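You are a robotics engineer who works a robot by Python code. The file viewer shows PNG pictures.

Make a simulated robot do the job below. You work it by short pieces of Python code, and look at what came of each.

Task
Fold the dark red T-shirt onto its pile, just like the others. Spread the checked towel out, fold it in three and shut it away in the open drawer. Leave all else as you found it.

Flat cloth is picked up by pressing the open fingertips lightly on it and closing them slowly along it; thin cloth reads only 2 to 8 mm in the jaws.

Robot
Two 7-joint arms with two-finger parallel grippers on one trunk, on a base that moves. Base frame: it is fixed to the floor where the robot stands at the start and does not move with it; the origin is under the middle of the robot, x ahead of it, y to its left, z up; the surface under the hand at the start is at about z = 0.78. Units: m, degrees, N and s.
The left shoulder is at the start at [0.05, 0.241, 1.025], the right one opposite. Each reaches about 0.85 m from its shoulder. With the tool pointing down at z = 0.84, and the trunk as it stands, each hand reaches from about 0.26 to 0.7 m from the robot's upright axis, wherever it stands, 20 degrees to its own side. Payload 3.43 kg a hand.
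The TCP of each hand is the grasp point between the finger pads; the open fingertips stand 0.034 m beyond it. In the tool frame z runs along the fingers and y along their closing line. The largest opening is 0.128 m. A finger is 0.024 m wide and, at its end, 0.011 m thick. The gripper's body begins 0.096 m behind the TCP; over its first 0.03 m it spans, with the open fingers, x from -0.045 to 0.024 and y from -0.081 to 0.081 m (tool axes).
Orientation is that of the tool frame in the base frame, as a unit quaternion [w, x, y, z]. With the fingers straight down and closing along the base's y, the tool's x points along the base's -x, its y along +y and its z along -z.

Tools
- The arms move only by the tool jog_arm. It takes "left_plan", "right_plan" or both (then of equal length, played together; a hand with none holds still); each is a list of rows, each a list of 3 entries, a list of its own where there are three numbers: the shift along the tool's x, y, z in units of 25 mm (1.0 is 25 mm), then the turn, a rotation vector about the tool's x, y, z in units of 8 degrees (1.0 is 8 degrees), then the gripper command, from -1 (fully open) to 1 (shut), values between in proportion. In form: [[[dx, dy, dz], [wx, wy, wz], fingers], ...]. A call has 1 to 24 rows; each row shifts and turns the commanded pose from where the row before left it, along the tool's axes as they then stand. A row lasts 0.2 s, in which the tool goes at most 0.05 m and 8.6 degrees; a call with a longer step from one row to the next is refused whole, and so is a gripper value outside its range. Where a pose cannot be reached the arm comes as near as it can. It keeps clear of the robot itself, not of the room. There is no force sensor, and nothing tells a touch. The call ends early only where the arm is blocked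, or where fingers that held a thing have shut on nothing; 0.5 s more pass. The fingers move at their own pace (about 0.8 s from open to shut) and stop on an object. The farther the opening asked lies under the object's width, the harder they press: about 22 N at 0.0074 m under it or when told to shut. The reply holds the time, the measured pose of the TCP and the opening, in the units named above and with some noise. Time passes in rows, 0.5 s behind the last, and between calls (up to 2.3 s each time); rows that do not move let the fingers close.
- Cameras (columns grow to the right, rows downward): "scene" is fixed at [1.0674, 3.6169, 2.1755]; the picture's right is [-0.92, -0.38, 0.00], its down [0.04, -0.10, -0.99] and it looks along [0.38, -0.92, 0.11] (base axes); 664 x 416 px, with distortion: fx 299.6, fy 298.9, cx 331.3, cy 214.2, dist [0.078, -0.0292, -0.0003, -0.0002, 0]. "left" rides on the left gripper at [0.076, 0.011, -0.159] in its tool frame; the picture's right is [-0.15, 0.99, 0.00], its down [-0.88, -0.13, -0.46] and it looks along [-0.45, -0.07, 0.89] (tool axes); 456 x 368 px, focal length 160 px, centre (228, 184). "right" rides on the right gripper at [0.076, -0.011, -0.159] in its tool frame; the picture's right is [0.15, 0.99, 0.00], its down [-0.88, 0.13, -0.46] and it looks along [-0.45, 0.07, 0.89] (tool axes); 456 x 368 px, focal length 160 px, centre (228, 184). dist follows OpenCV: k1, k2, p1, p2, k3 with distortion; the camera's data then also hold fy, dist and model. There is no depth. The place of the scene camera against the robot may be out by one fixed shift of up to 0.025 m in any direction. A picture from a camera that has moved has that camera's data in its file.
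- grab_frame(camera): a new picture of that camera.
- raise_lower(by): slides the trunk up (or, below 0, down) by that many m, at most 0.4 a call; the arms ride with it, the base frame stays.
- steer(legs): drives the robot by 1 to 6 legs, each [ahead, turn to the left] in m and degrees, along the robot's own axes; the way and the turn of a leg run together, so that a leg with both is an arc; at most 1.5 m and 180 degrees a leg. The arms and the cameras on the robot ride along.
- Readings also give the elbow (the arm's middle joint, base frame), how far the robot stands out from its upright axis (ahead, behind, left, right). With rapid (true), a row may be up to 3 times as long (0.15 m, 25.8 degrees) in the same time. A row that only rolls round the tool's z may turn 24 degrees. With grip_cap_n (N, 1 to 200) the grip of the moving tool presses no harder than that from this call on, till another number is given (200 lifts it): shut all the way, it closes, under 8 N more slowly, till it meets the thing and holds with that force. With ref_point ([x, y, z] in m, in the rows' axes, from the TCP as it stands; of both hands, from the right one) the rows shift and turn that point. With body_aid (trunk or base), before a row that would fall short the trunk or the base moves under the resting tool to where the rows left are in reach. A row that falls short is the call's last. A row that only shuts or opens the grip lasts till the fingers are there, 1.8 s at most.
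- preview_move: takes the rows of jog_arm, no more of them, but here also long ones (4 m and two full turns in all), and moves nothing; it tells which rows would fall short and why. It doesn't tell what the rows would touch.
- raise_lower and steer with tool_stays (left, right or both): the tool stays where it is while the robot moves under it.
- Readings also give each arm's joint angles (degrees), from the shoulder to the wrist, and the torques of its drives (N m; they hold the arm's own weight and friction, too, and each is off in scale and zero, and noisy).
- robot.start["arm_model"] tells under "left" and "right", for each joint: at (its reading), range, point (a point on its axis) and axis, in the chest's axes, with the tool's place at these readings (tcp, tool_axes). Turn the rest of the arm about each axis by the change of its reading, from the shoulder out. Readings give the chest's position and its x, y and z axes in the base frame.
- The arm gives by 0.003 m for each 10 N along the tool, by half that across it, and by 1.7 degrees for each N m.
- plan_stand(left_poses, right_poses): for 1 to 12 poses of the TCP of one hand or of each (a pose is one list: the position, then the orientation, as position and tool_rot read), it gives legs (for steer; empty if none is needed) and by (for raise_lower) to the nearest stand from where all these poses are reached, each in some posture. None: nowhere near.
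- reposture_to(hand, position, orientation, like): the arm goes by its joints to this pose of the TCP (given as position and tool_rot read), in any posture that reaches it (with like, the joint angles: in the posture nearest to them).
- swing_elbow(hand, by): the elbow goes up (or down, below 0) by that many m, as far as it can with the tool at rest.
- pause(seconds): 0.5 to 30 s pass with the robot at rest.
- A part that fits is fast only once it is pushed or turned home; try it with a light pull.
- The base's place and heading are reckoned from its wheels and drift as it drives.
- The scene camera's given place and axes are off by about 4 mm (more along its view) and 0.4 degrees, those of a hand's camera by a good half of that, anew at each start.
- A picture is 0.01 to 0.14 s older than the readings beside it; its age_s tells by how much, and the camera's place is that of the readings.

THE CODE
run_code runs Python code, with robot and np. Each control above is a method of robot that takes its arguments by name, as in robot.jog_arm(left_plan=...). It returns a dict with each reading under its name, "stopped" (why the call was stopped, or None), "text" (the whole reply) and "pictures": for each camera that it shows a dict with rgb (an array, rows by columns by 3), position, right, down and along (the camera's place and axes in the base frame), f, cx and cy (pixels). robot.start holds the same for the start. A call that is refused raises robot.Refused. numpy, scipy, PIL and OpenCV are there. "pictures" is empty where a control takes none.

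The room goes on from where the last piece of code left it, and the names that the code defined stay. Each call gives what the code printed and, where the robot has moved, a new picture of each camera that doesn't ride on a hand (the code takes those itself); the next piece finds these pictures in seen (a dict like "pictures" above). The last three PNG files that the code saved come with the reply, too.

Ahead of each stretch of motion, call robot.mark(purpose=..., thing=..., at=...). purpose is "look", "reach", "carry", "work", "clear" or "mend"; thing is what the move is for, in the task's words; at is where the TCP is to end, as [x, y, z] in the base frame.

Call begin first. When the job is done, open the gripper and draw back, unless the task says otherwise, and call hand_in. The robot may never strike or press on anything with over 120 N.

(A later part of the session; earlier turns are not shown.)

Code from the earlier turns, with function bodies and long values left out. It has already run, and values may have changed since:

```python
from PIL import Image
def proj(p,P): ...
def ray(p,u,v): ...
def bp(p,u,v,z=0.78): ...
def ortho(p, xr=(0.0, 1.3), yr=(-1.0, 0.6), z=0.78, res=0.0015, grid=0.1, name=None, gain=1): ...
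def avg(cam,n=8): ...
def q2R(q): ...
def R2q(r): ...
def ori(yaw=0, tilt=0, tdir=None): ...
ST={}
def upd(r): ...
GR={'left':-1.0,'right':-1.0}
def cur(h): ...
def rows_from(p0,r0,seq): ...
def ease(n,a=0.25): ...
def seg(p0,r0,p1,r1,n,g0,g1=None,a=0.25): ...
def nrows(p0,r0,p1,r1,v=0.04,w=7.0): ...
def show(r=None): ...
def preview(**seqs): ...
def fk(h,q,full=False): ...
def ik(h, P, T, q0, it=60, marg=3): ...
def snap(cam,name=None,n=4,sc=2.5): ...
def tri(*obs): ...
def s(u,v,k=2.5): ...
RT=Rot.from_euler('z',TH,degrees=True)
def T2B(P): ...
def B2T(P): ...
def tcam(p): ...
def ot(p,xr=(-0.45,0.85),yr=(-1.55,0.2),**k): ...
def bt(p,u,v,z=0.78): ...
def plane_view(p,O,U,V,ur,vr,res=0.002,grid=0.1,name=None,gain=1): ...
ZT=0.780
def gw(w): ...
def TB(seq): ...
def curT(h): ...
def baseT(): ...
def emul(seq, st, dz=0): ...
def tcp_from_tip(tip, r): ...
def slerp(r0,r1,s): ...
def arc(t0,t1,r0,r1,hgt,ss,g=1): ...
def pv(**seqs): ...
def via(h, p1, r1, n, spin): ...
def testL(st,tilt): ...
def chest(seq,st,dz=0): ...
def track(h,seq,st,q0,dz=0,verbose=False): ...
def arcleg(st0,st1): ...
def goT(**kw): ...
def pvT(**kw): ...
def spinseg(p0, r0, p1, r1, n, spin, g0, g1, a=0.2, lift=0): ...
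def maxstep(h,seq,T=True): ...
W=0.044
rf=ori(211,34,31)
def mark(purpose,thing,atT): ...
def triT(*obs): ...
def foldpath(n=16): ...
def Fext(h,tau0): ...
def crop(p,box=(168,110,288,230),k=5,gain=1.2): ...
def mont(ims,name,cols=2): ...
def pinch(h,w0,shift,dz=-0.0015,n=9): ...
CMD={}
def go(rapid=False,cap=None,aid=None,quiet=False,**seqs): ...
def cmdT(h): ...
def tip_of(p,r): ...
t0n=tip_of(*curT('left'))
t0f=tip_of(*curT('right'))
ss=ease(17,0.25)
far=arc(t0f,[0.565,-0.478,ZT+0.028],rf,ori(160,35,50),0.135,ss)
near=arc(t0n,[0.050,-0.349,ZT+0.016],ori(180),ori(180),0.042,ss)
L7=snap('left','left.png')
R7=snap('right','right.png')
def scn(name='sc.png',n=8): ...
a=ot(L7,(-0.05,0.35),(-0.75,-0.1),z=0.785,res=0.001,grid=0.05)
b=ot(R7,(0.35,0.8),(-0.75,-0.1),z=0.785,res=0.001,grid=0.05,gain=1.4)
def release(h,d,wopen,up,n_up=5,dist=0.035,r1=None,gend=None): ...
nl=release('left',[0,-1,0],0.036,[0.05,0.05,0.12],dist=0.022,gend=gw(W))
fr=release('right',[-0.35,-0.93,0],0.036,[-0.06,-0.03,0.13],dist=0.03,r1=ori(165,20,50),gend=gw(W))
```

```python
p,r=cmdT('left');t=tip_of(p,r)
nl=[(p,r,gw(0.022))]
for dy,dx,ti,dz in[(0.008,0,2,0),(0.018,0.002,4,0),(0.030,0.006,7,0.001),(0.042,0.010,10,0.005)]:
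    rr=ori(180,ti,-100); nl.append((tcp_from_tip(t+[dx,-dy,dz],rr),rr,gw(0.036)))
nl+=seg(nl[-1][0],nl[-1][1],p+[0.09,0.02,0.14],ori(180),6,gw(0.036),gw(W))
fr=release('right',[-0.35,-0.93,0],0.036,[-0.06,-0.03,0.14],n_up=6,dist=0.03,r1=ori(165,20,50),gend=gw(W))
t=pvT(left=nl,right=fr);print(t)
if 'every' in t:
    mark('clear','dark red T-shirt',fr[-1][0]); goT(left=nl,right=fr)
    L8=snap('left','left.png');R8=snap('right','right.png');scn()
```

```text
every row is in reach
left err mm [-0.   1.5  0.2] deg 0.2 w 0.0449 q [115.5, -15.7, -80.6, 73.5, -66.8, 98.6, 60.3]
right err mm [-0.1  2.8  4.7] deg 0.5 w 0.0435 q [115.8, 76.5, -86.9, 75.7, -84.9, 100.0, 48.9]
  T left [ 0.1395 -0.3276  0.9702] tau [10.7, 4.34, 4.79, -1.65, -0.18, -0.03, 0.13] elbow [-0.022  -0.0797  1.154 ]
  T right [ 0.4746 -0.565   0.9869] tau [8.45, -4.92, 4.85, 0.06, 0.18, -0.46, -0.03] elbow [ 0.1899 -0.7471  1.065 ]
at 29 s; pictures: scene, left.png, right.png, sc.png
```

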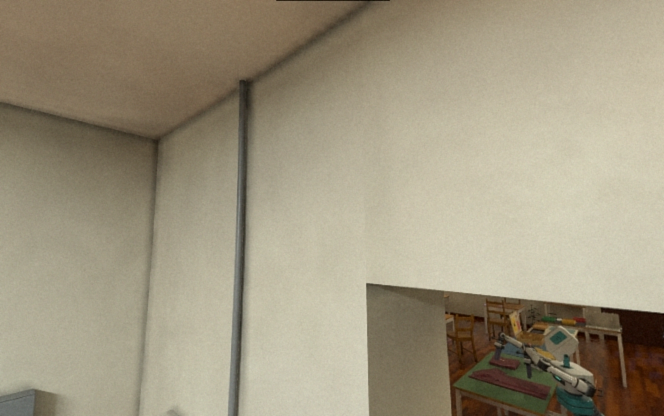

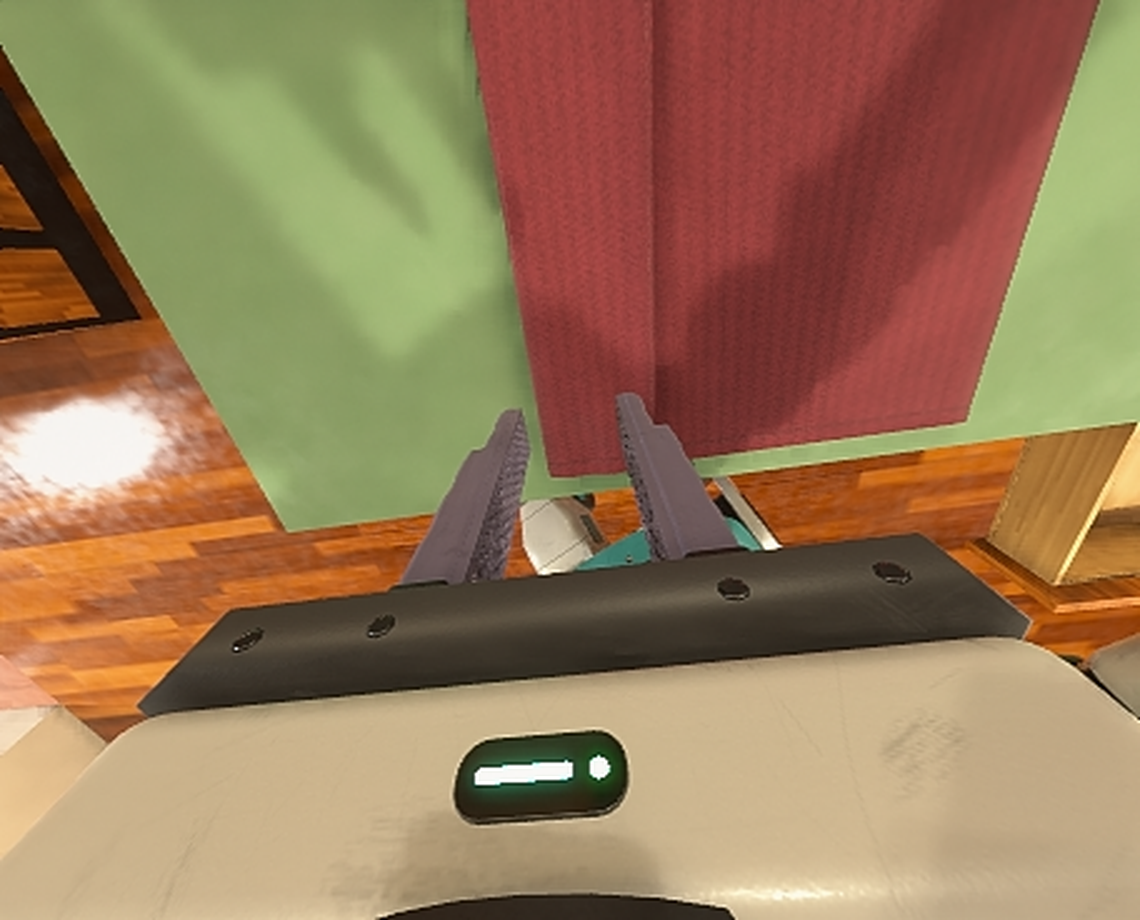

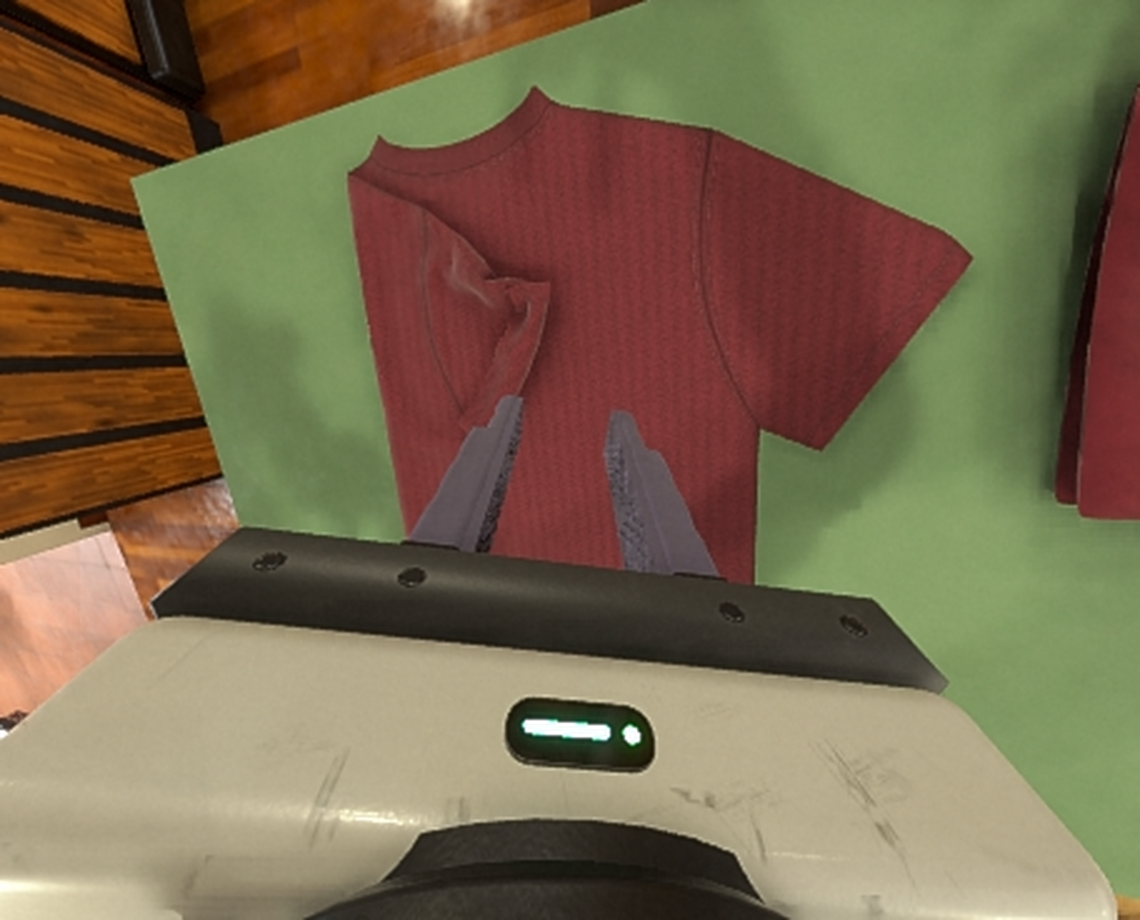

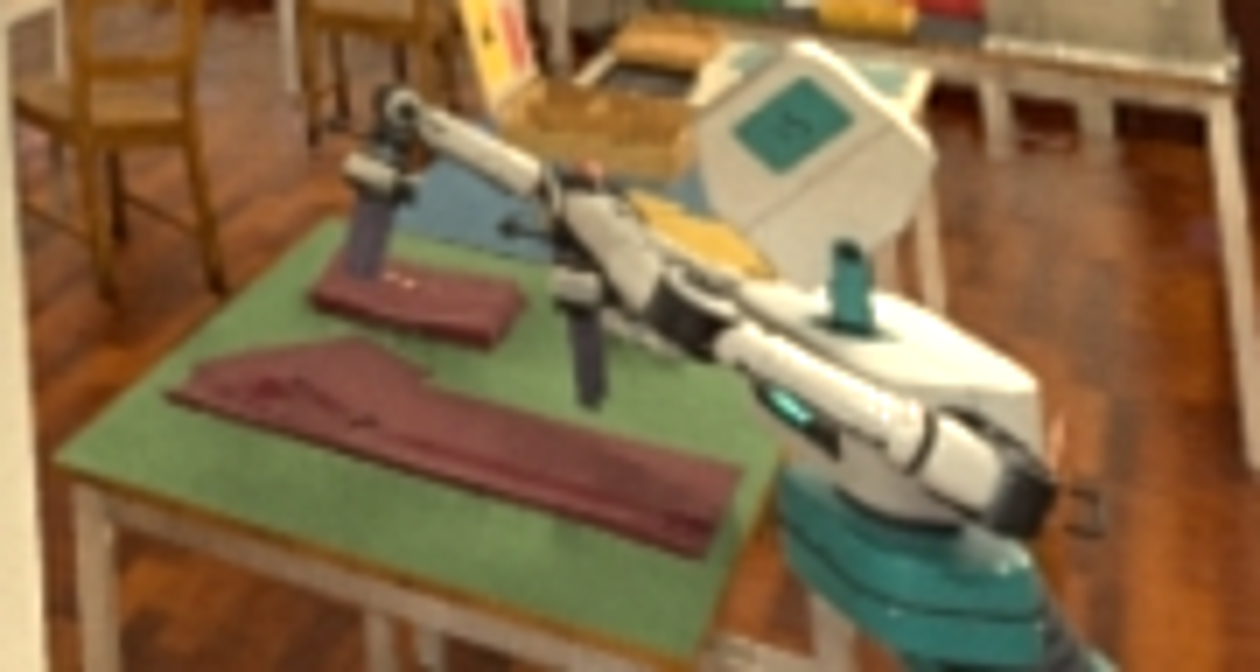

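```python
CMD.clear()
a=ot(L8,(-0.1,0.38),(-0.95,-0.1),z=0.783,res=0.001,grid=0.05)
b=ot(R8,(0.35,0.8),(-0.95,-0.1),z=0.783,res=0.001,grid=0.05,gain=1.4)
mont([b,a],'a.png',1)
crop(R8,(130,50,260,180),8,1.7).save('b.png')
for nme,p,uv in[('hemR',L8,(968,421)),('edgeR',L8,(1099,0)),('foldhem',L8,(551,477)),('fold',L8,(467,0)),('slRf',R8,(972,258)),('slRn',R8,(822,450)),('apR',R8,(760,430)),('neckR',R8,(536,86)),('neckL',R8,(379,135)),('foldtop',R8,(348,174)),('fold',R8,(405,530)),('tableFar',R8,(131,179))]:
    print(nme,bt(p,*s(*uv),z=0.782))
print('drawer',[bt(L8,*s(*uv),z=0.74) for uv in[(1057,582),(1135,425),(1053,612)]])
```

```text
hemR [ 0.0264 -0.6852  0.782 ]
edgeR [ 0.3064 -0.6816  0.782 ]
foldhem [ 0.0254 -0.2915  0.782 ]
fold [ 0.3641 -0.2981  0.782 ]
slRf [ 0.5563 -0.8015  0.782 ]
slRn [ 0.4214 -0.7195  0.782 ]
apR [ 0.4399 -0.6717  0.782 ]
neckR [ 0.7272 -0.4982  0.782 ]
neckL [ 0.7266 -0.3426  0.782 ]
foldtop [ 0.7035 -0.2998  0.782 ]
fold [ 0.3282 -0.2798  0.782 ]
tableFar [0.7567 0.0029 0.782 ]
drawer [array([-0.2504, -0.9088,  0.74  ]), array([-0.0276, -0.9016,  0.74  ]), array([-0.3079, -0.9253,  0.74  ])]
at 29 s; pictures: a.png, b.png
```

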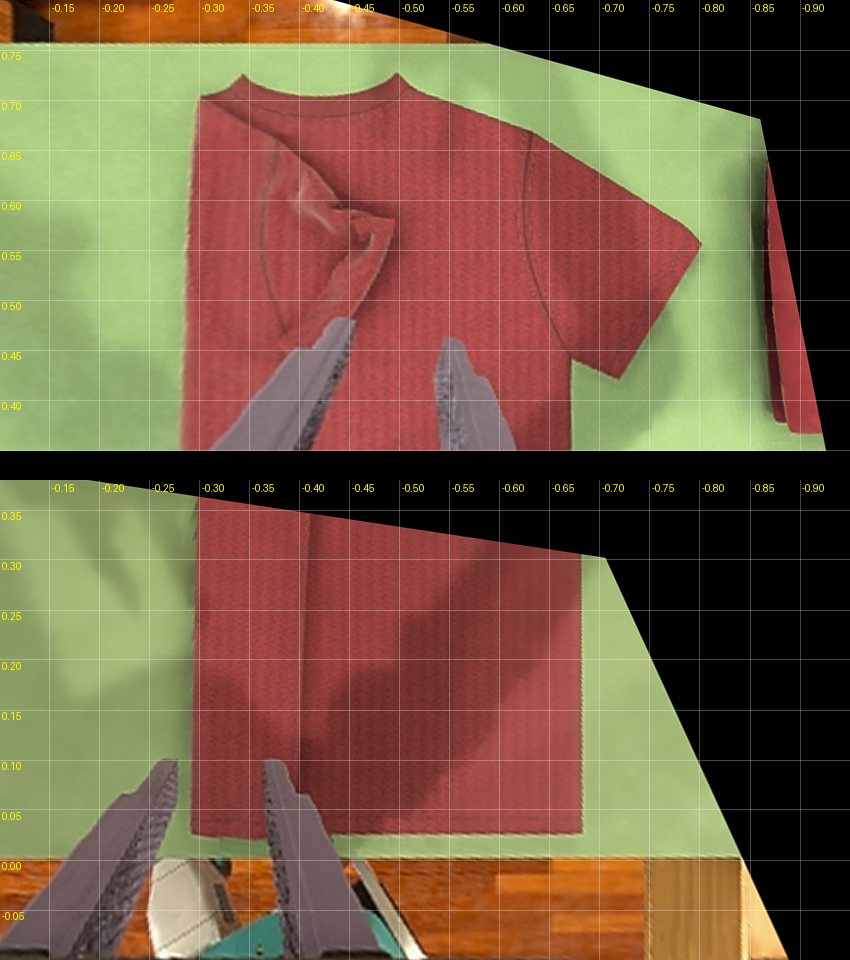

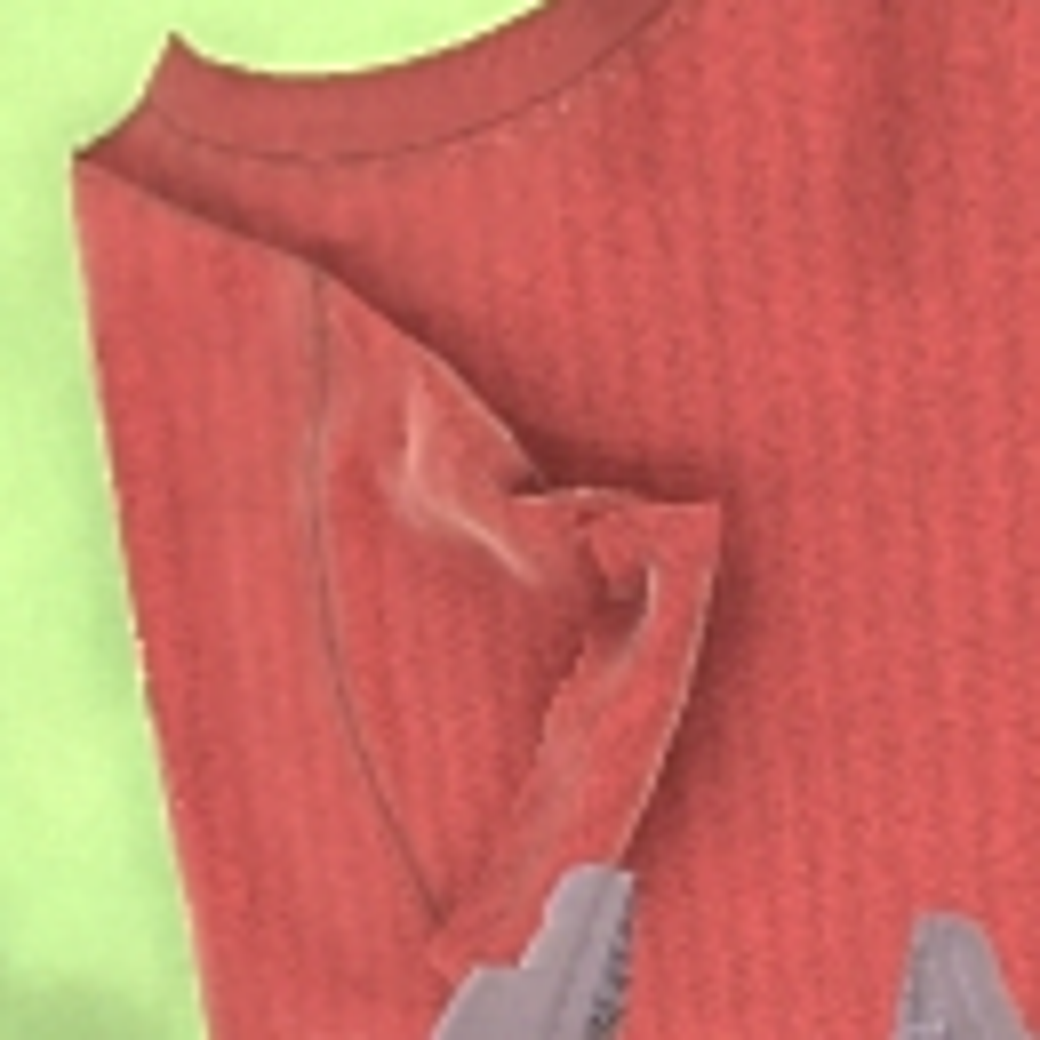

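```python
rb=ori(158,8,50)
d=np.array([np.cos(np.radians(-112)),np.sin(np.radians(-112)),0])
s0=np.array([0.562,-0.415,ZT+0.0115]); s1=s0+d*0.115
sq=seg(*curT('right'),tcp_from_tip(s0-d*0.005+[0,0,0.03],rb),rb,7,gw(W),gw(0.004))
sq+=seg(sq[-1][0],rb,tcp_from_tip(s0,rb),rb,3,gw(0.004))
print(pvT(right=sq))
mark('work','dark red T-shirt (smooth the left sleeve)',tcp_from_tip(s1,rb))
goT(right=sq); R9=snap('right'); crop(R9,(148,90,308,230),6,1.6).save('a.png')
```

```text
every row is in reach
right err mm [-0.4 -0.5 -0.4] deg 0.3 w 0.004 q [95.5, 42.7, -95.1, 40.4, -83.8, 84.9, 52.2]
  T right [ 0.5588 -0.4192  0.8253] tau [15.43, -1.24, 3.51, -0.95, 0.16, -0.09, -0.07] elbow [ 0.2682 -0.5768  1.046 ]
at 32 s; pictures: scene, a.png
```

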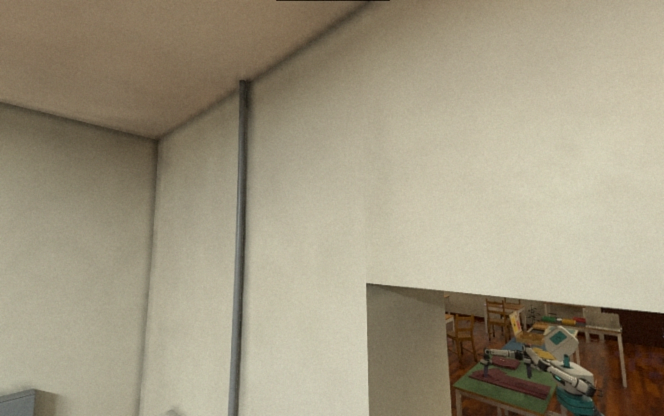

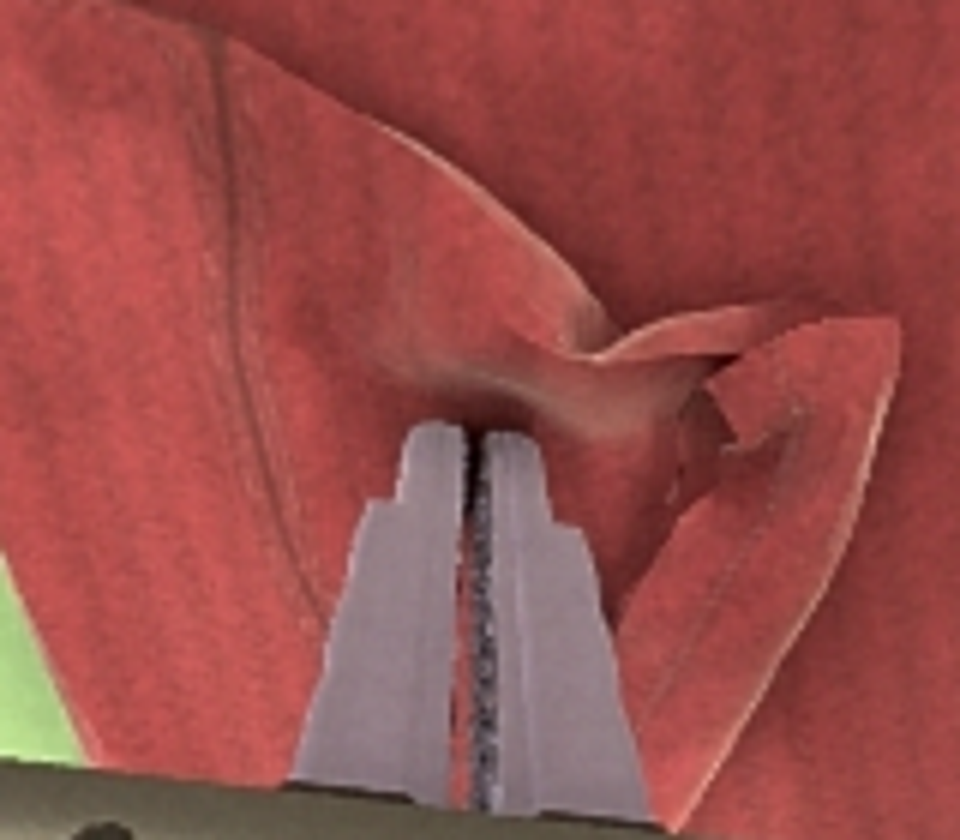

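```python
sq=seg(*cmdT('right'),tcp_from_tip(s0+d*0.105,rb),rb,7,gw(0.004),a=0.15)
sq+=seg(sq[-1][0],rb,sq[-1][0]+[-0.04,-0.04,0.11],rb,5,gw(0.004),gw(W))
goT(right=sq); R9=snap('right','right.png'); ot(R9,(0.35,0.8),(-0.95,-0.1),z=0.783,res=0.001,grid=0.05,gain=1.4,name='a.png')
```

```text
right err mm [-1.1 -0.2  0.1] deg 0.5 w 0.0441 q [109.6, 70.7, -89.2, 71.9, -88.0, 102.3, 56.5]
  T right [ 0.4786 -0.5565  0.9358] tau [10.57, -4.4, 5.1, -0.39, 0.13, -0.08, -0.08] elbow [ 0.2104 -0.7209  1.065 ]
at 34 s; pictures: scene, right.png, a.png
```

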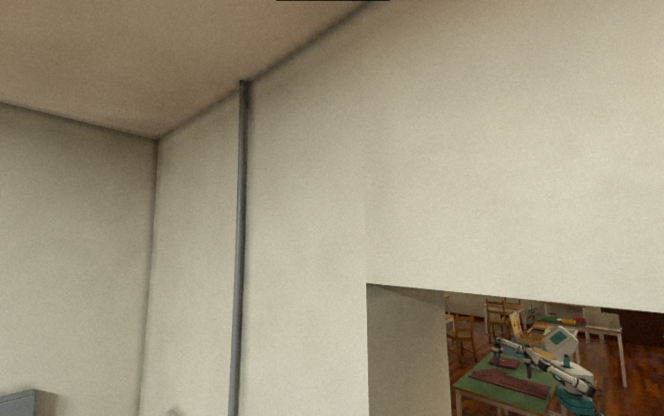

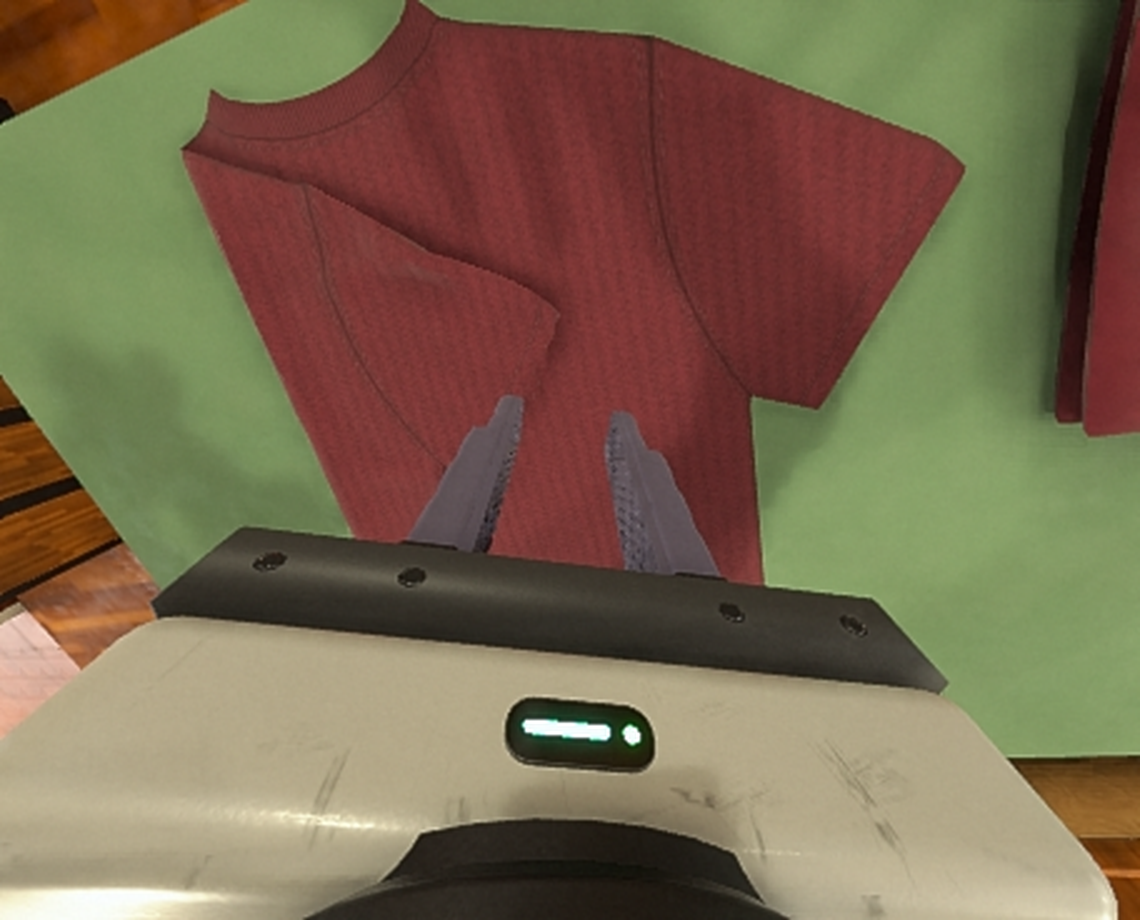

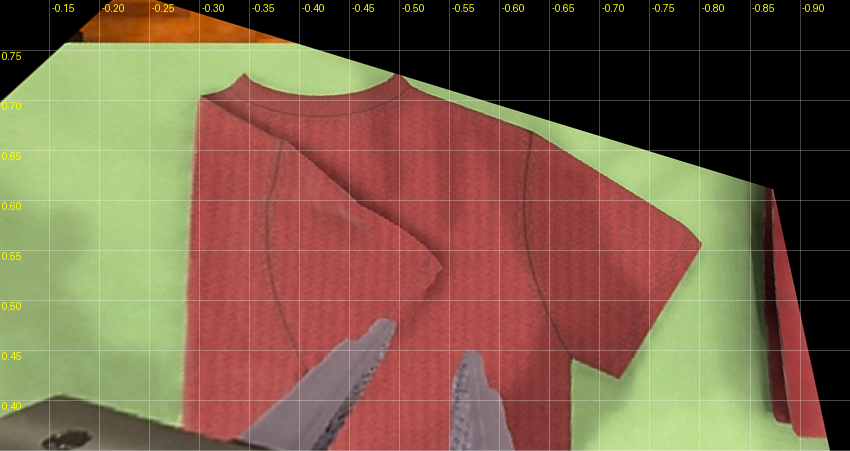

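```python
CMD.clear()
S2=(-0.21,-0.495,-33)
ninR=np.array([0.515,0.857,0]); slR_tip=np.array([0.556,-0.803,ZT])+ninR*(0.009+W/2)+0.02*np.array([-0.857,0.515,0])
hemR_tip=np.array([0.049,-0.685+0.009+W/2,ZT]); rf2=ori(149,34,-31)
Hf=(tcp_from_tip(slR_tip+[-0.03,0.02,0.11],rf2),rf2,gw(W)); Hn=(tcp_from_tip(hemR_tip+[0,0,0.10],ori(180)),ori(180),gw(W))
(Ef,),(En,)=emul([Hf],S2),emul([Hn],S2)
n=17
ql=seg(*cur('left'),Ef[0],Ef[1],n,gw(W),a=0.2); qr=seg(*cur('right'),En[0],En[1],n,gw(W),a=0.2)
print(maxstep('left',ql,False),maxstep('right',qr,False),pv(left=ql,right=qr))
print(min(np.linalg.norm(a[0]-b[0]) for a,b in zip(ql,qr)))
```

```text
(np.float64(0.03757650185045059), np.float64(3.3335925186041506)) (np.float64(0.03911927842790665), np.float64(6.067738021969148)) every row is in reach
0.3080905648660708
at 34 s; pictures: scene
```

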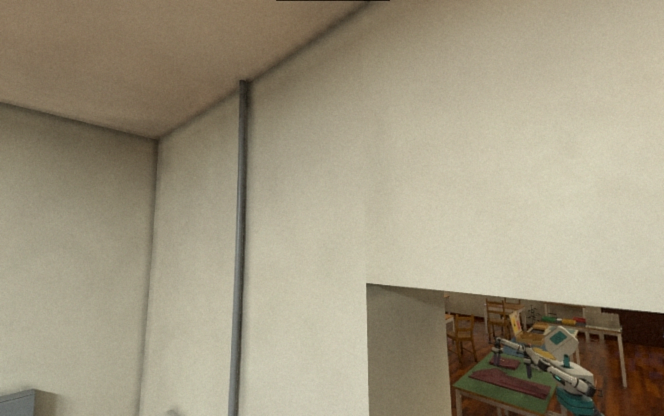

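```python
mark('reach','dark red T-shirt (right sleeve and hem corner)',Hf[0])
go(left=ql,right=qr)
def drive(legs,**k):
    r=upd(robot.steer(legs=[[float(a),float(b)] for a,b in legs],**k)); CMD.clear()
    print('stopped',r['stopped'],'base',np.round(baseT(),3),'out',ST['stands out']); return r
drive([[-0.12,0],[0,-65.75],[0.12,0]])
L10=snap('left','left.png');R10=snap('right','right.png'); print(curT('left')[0],curT('right')[0])
```

```text
left err mm [-0.5  0.8  1.2] deg 0.5 w 0.0449 q [102.0, 20.4, -94.8, 52.9, -100.6, 68.8, 37.2]
right err mm [-1.6 -0.9  1.6] deg 0.6 w 0.0441 q [110.4, 13.0, -84.4, 111.5, -67.6, 91.6, 66.2]
stopped None base [ -0.208  -0.494 -33.55 ] out [0.76, 0.28, 0.4, 0.34]
[ 0.5088 -0.7392  0.926 ] [ 0.0487 -0.6543  0.9154]
at 43 s; pictures: scene, left.png, right.png
```

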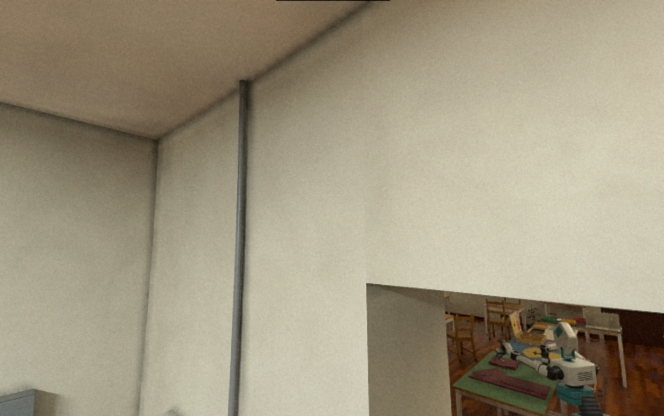

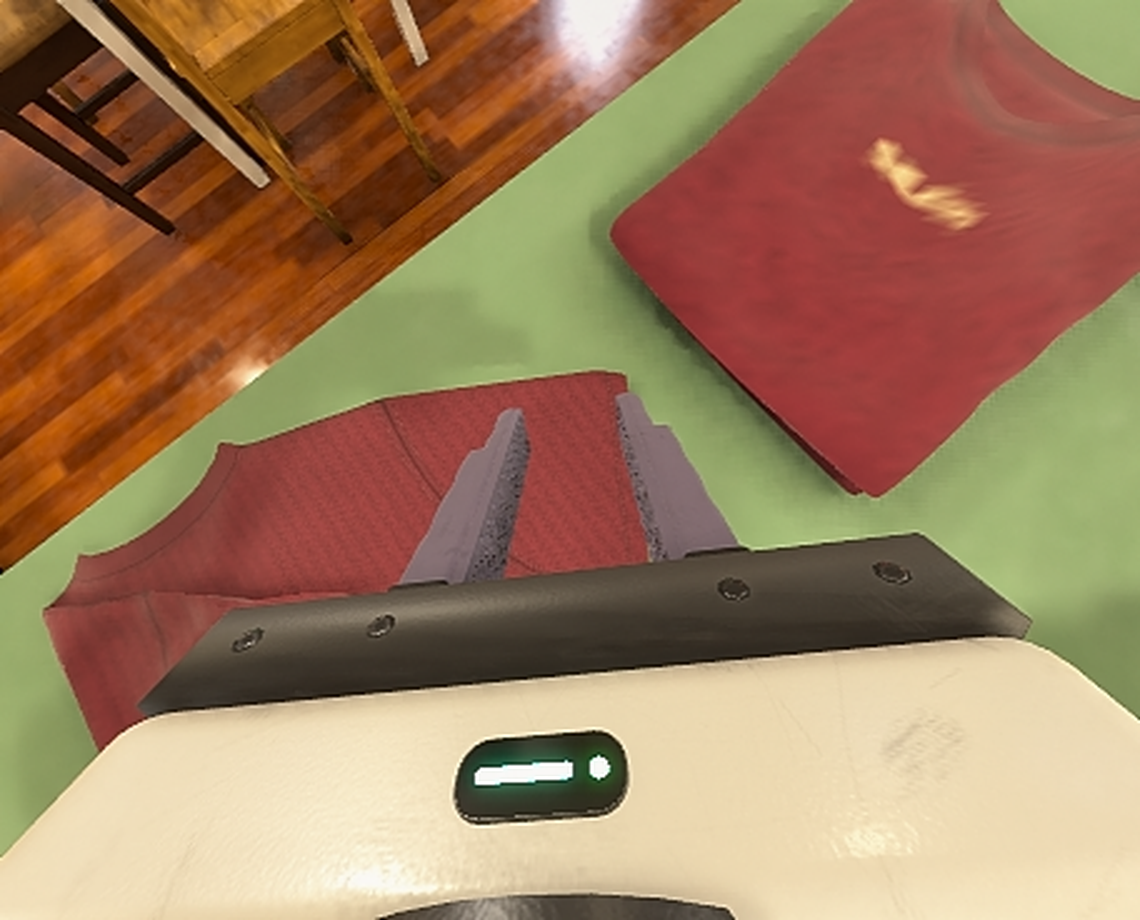

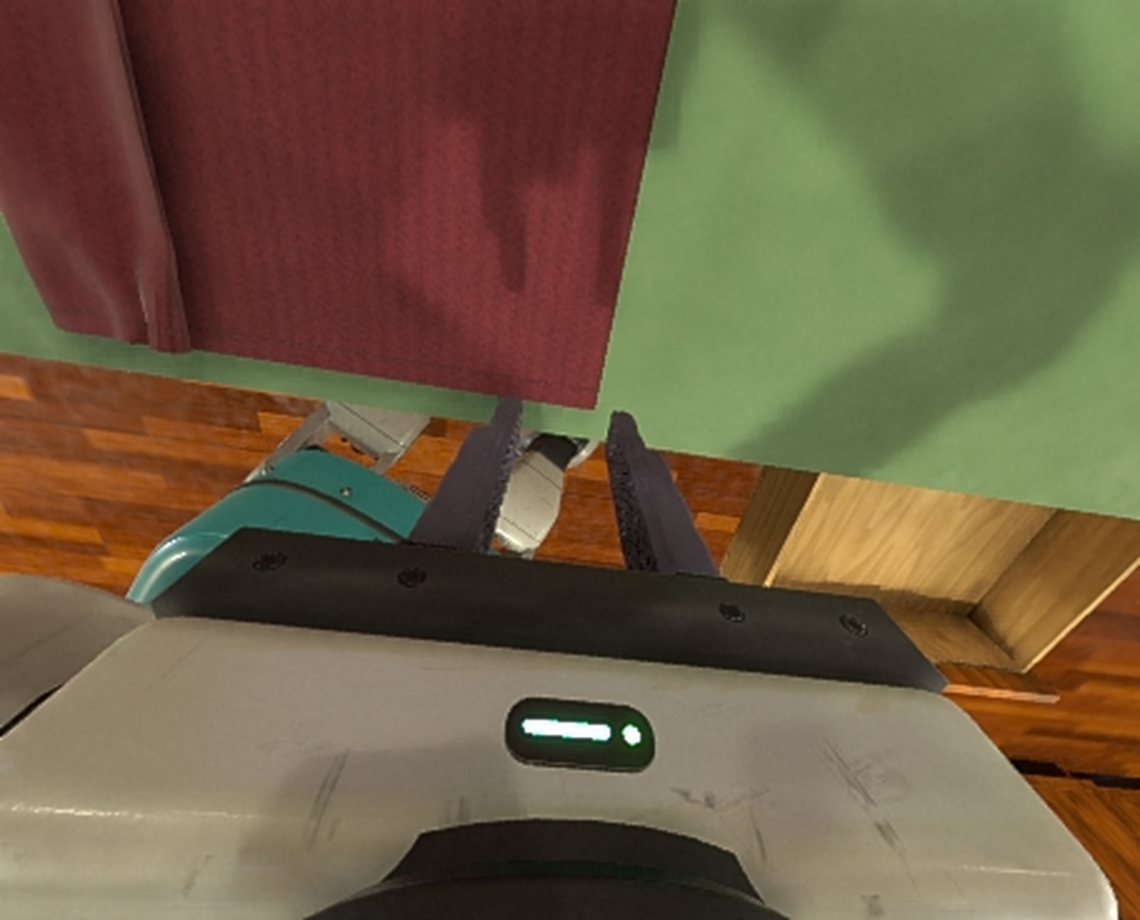

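```python
print('hemR',bt(R10,*s(596,409),z=0.782),bt(R10,*s(678,0),z=0.782),'front edge',bt(R10,*s(0,353)),bt(R10,*s(1139,519)),'foldL',bt(R10,*s(57,327),z=0.784))
print('sleeve',bt(L10,*s(626,376),z=0.786),'neck',bt(L10,*s(220,443),z=0.782),bt(L10,*s(79,556),z=0.782),'far edge',bt(L10,*s(0,573)),bt(L10,*s(740,0)))
a=ot(L10,(0.3,0.8),(-1.3,-0.25),z=0.783,res=0.001,grid=0.05)
b=ot(L10,(0.3,0.8),(-1.3,-0.25),z=0.81,res=0.001,grid=0.05)
mont([a,b],'a.png',1)
ot(R10,(-0.1,0.3),(-0.9,-0.25),z=0.783,res=0.0007,grid=0.05,gain=1.6,name='b.png')
```

```text
hemR [ 0.0229 -0.6773  0.782 ] [ 0.2483 -0.6799  0.782 ] front edge [-0.0003 -0.2374  0.78  ] [-0.0075 -1.1731  0.78  ] foldL [ 0.027  -0.2921  0.784 ]
sleeve [ 0.5527 -0.8159  0.786 ] neck [ 0.7328 -0.5078  0.782 ] [ 0.7316 -0.3505  0.782 ] far edge [ 0.7681 -0.2784  0.78  ] [ 0.7595 -1.1153  0.78  ]
at 43 s; pictures: a.png, b.png
```

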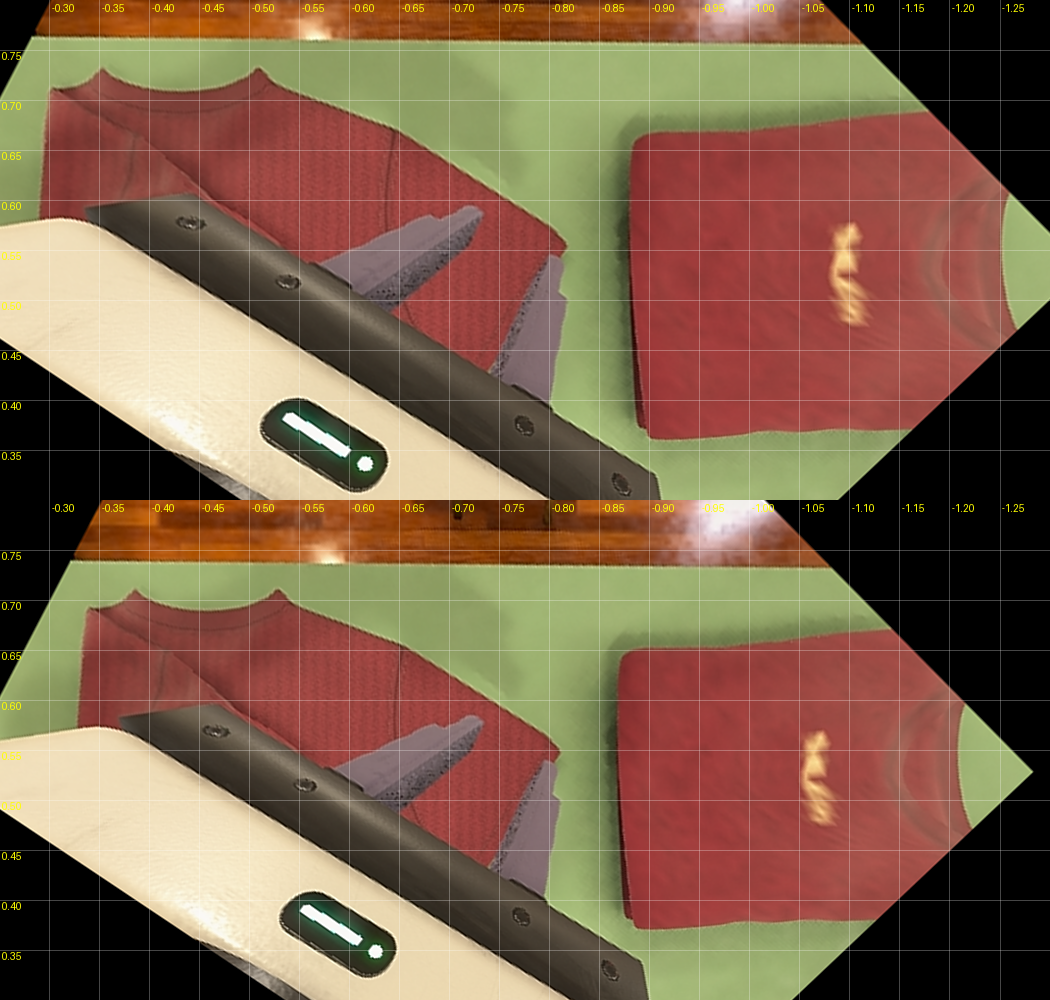

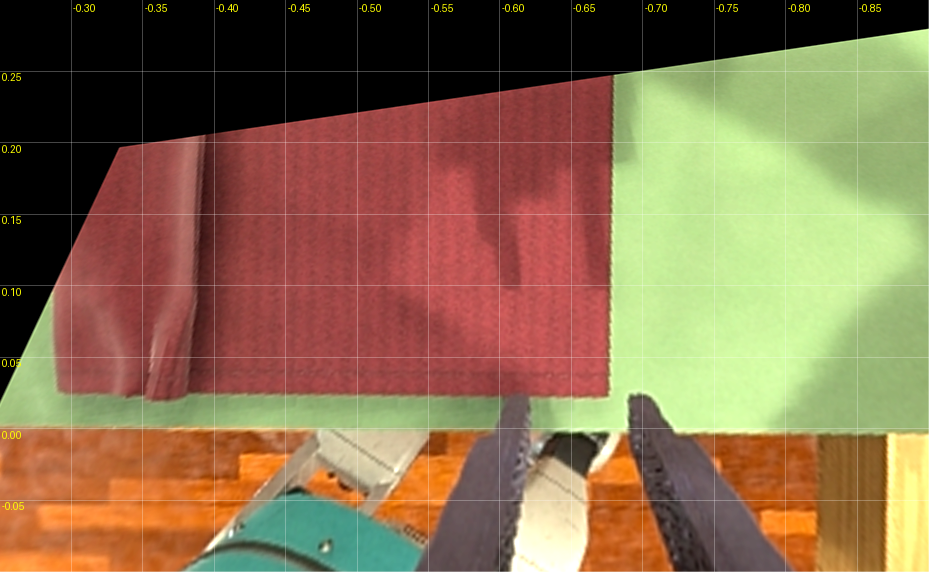

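```python
slR_tip=np.array([0.554,-0.814,ZT])+ninR*(0.009+W/2)+0.02*np.array([-0.857,0.515,0])
hemR_tip=np.array([0.045,-0.678+0.009+W/2,ZT])
def descend(h,tip,r,n=8,w=W,dz=-0.001,clear=0.012):
    p0,r0=cmdT(h); a=seg(p0,r0,tcp_from_tip(tip+[0,0,clear],r),r,n,GR[h],gw(w),a=0.3)
    return a+seg(a[-1][0],r,tcp_from_tip(tip+[0,0,dz],r),r,3,gw(w),a=0)
dl=descend('left',slR_tip,rf2,6);dr=descend('right',hemR_tip,ori(180),6)
ss=ease(13,0.25); rend=ori(200,20,-15)
far=arc(slR_tip+ninR*0.018,[0.563,-0.390,ZT+0.024],rf2,rend,0.135,ss)
near=arc(hemR_tip+[0,0.018,0],[0.045,-0.518,ZT+0.016],ori(180),ori(180),0.040,ss)
t=pvT(left=dl+far,right=dr+near);print(t)
if 'every' in t:
    mark('reach','dark red T-shirt (right sleeve and hem corner)',dl[-1][0]); goT(left=dl,right=dr)
    mont([crop(snap(h)) for h in('left','right')],'a.png')
```

```text
every row is in reach
left err mm [-0.1 -0.2  3.1] deg 0.5 w 0.0439 q [90.4, 11.4, -95.8, 35.9, -102.8, 56.8, 32.4]
right err mm [ 0.2 -0.1  3.3] deg 0.2 w 0.0439 q [101.7, 11.2, -94.6, 116.8, -80.8, 82.7, 71.0]
  T left [ 0.5364 -0.7676  0.817 ] tau [16.19, -0.29, 2.56, -0.05, -0.13, -0.09, 0.11] elbow [ 0.2472 -0.456   1.026 ]
  T right [ 0.0453 -0.6471  0.8163] tau [8.85, 0.22, 3.36, -0.72, -0.15, -0.49, -0.03] elbow [-0.0694 -0.9235  1.086 ]
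at 46 s; pictures: scene, a.png
```

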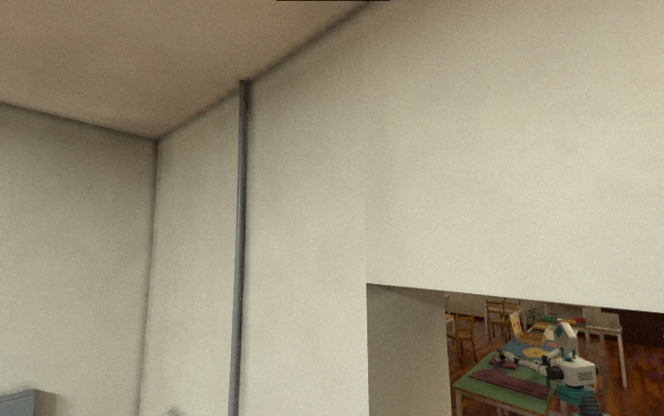

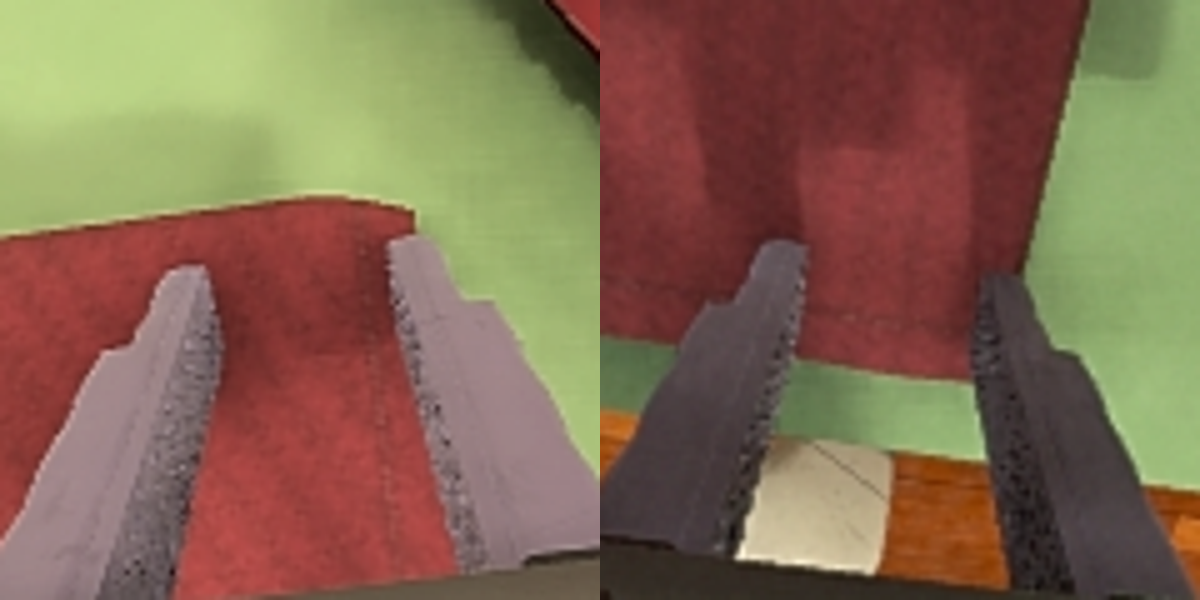

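```python
def pinch(h,w0,shift,dz=0,n=9):
    p,r=cmdT(h); out=[]
    ws=list(np.linspace(w0,0.008,n)[1:])+[0,0,0]
    fr=[0]+list(np.linspace(0,1,n)[1:])+[1,1]
    for w,f in zip(ws,fr): out.append((p+np.array(shift)*f+[0,0,dz],r,gw(w)))
    return out
mark('reach','dark red T-shirt (pinch right sleeve and hem corner)',cmdT('left')[0]+ninR*0.018)
goT(left=pinch('left',W,ninR*0.019,dz=-0.0005),right=pinch('right',W,[0,0.019,0],dz=-0.0003))
c1=[crop(snap(h)) for h in('left','right')]; mont(c1,'a.png')
if min(ST['left_grip_width'],ST['right_grip_width'])>0.003:
    ss=ease(17,0.25)
    far=arc(tip_of(*curT('left')),[0.563,-0.390,ZT+0.024],rf2,rend,0.135,ss)
    near=arc(tip_of(*curT('right')),[0.045,-0.518,ZT+0.016],ori(180),ori(180),0.040,ss)
    mark('work','dark red T-shirt (fold the right side in)',far[-1][0]); goT(left=far,right=near)
    L11=snap('left','left.png');R11=snap('right')
    mont([ot(L11,(0.35,0.8),(-0.8,-0.15),z=0.785,res=0.001,grid=0.05),ot(R11,(-0.05,0.35),(-0.8,-0.15),z=0.785,res=0.001,grid=0.05,gain=1.5)],'b.png',1)
```

```text
left err mm [-1.3 -1.2  3.7] deg 0.2 w 0.0044 q [90.3, 13.6, -95.3, 36.8, -102.0, 56.8, 30.7]
right err mm [ 0.4 -1.3  3.7] deg 0.4 w 0.008 q [101.7, 7.9, -94.2, 116.0, -80.9, 82.5, 73.3]
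  T left [ 0.5455 -0.7526  0.8171] tau [15.15, 0.82, 2.12, -0.64, -0.35, 0.26, 0.09] elbow [ 0.2517 -0.4449  1.025 ]
  T right [ 0.0458 -0.6291  0.8164] tau [8.46, -0.56, 2.66, -0.51, 0.29, -0.73, -0.01] elbow [-0.0585 -0.9091  1.087 ]
left err mm [ 1.4 -0.3  0.4] deg 0.2 w 0.0042 q [99.1, 64.4, -96.5, 73.8, -96.2, 75.2, 63.8]
right err mm [0.3 0.1 0.1] deg 0.4 w 0.0042 q [105.0, -12.1, -90.8, 105.3, -76.9, 82.3, 82.7]
  T left [ 0.5532 -0.3869  0.8397] tau [12.43, -2.51, 5.72, -0.62, -0.43, -0.25, 0.12] elbow [ 0.2423 -0.1781  1.046 ]
  T right [ 0.0453 -0.5178  0.8301] tau [9.65, 2.43, 5.62, -1.63, 0.15, -0.09, -0.07] elbow [-0.0122 -0.8114  1.102 ]
at 55 s; pictures: scene, a.png, left.png, b.png
```

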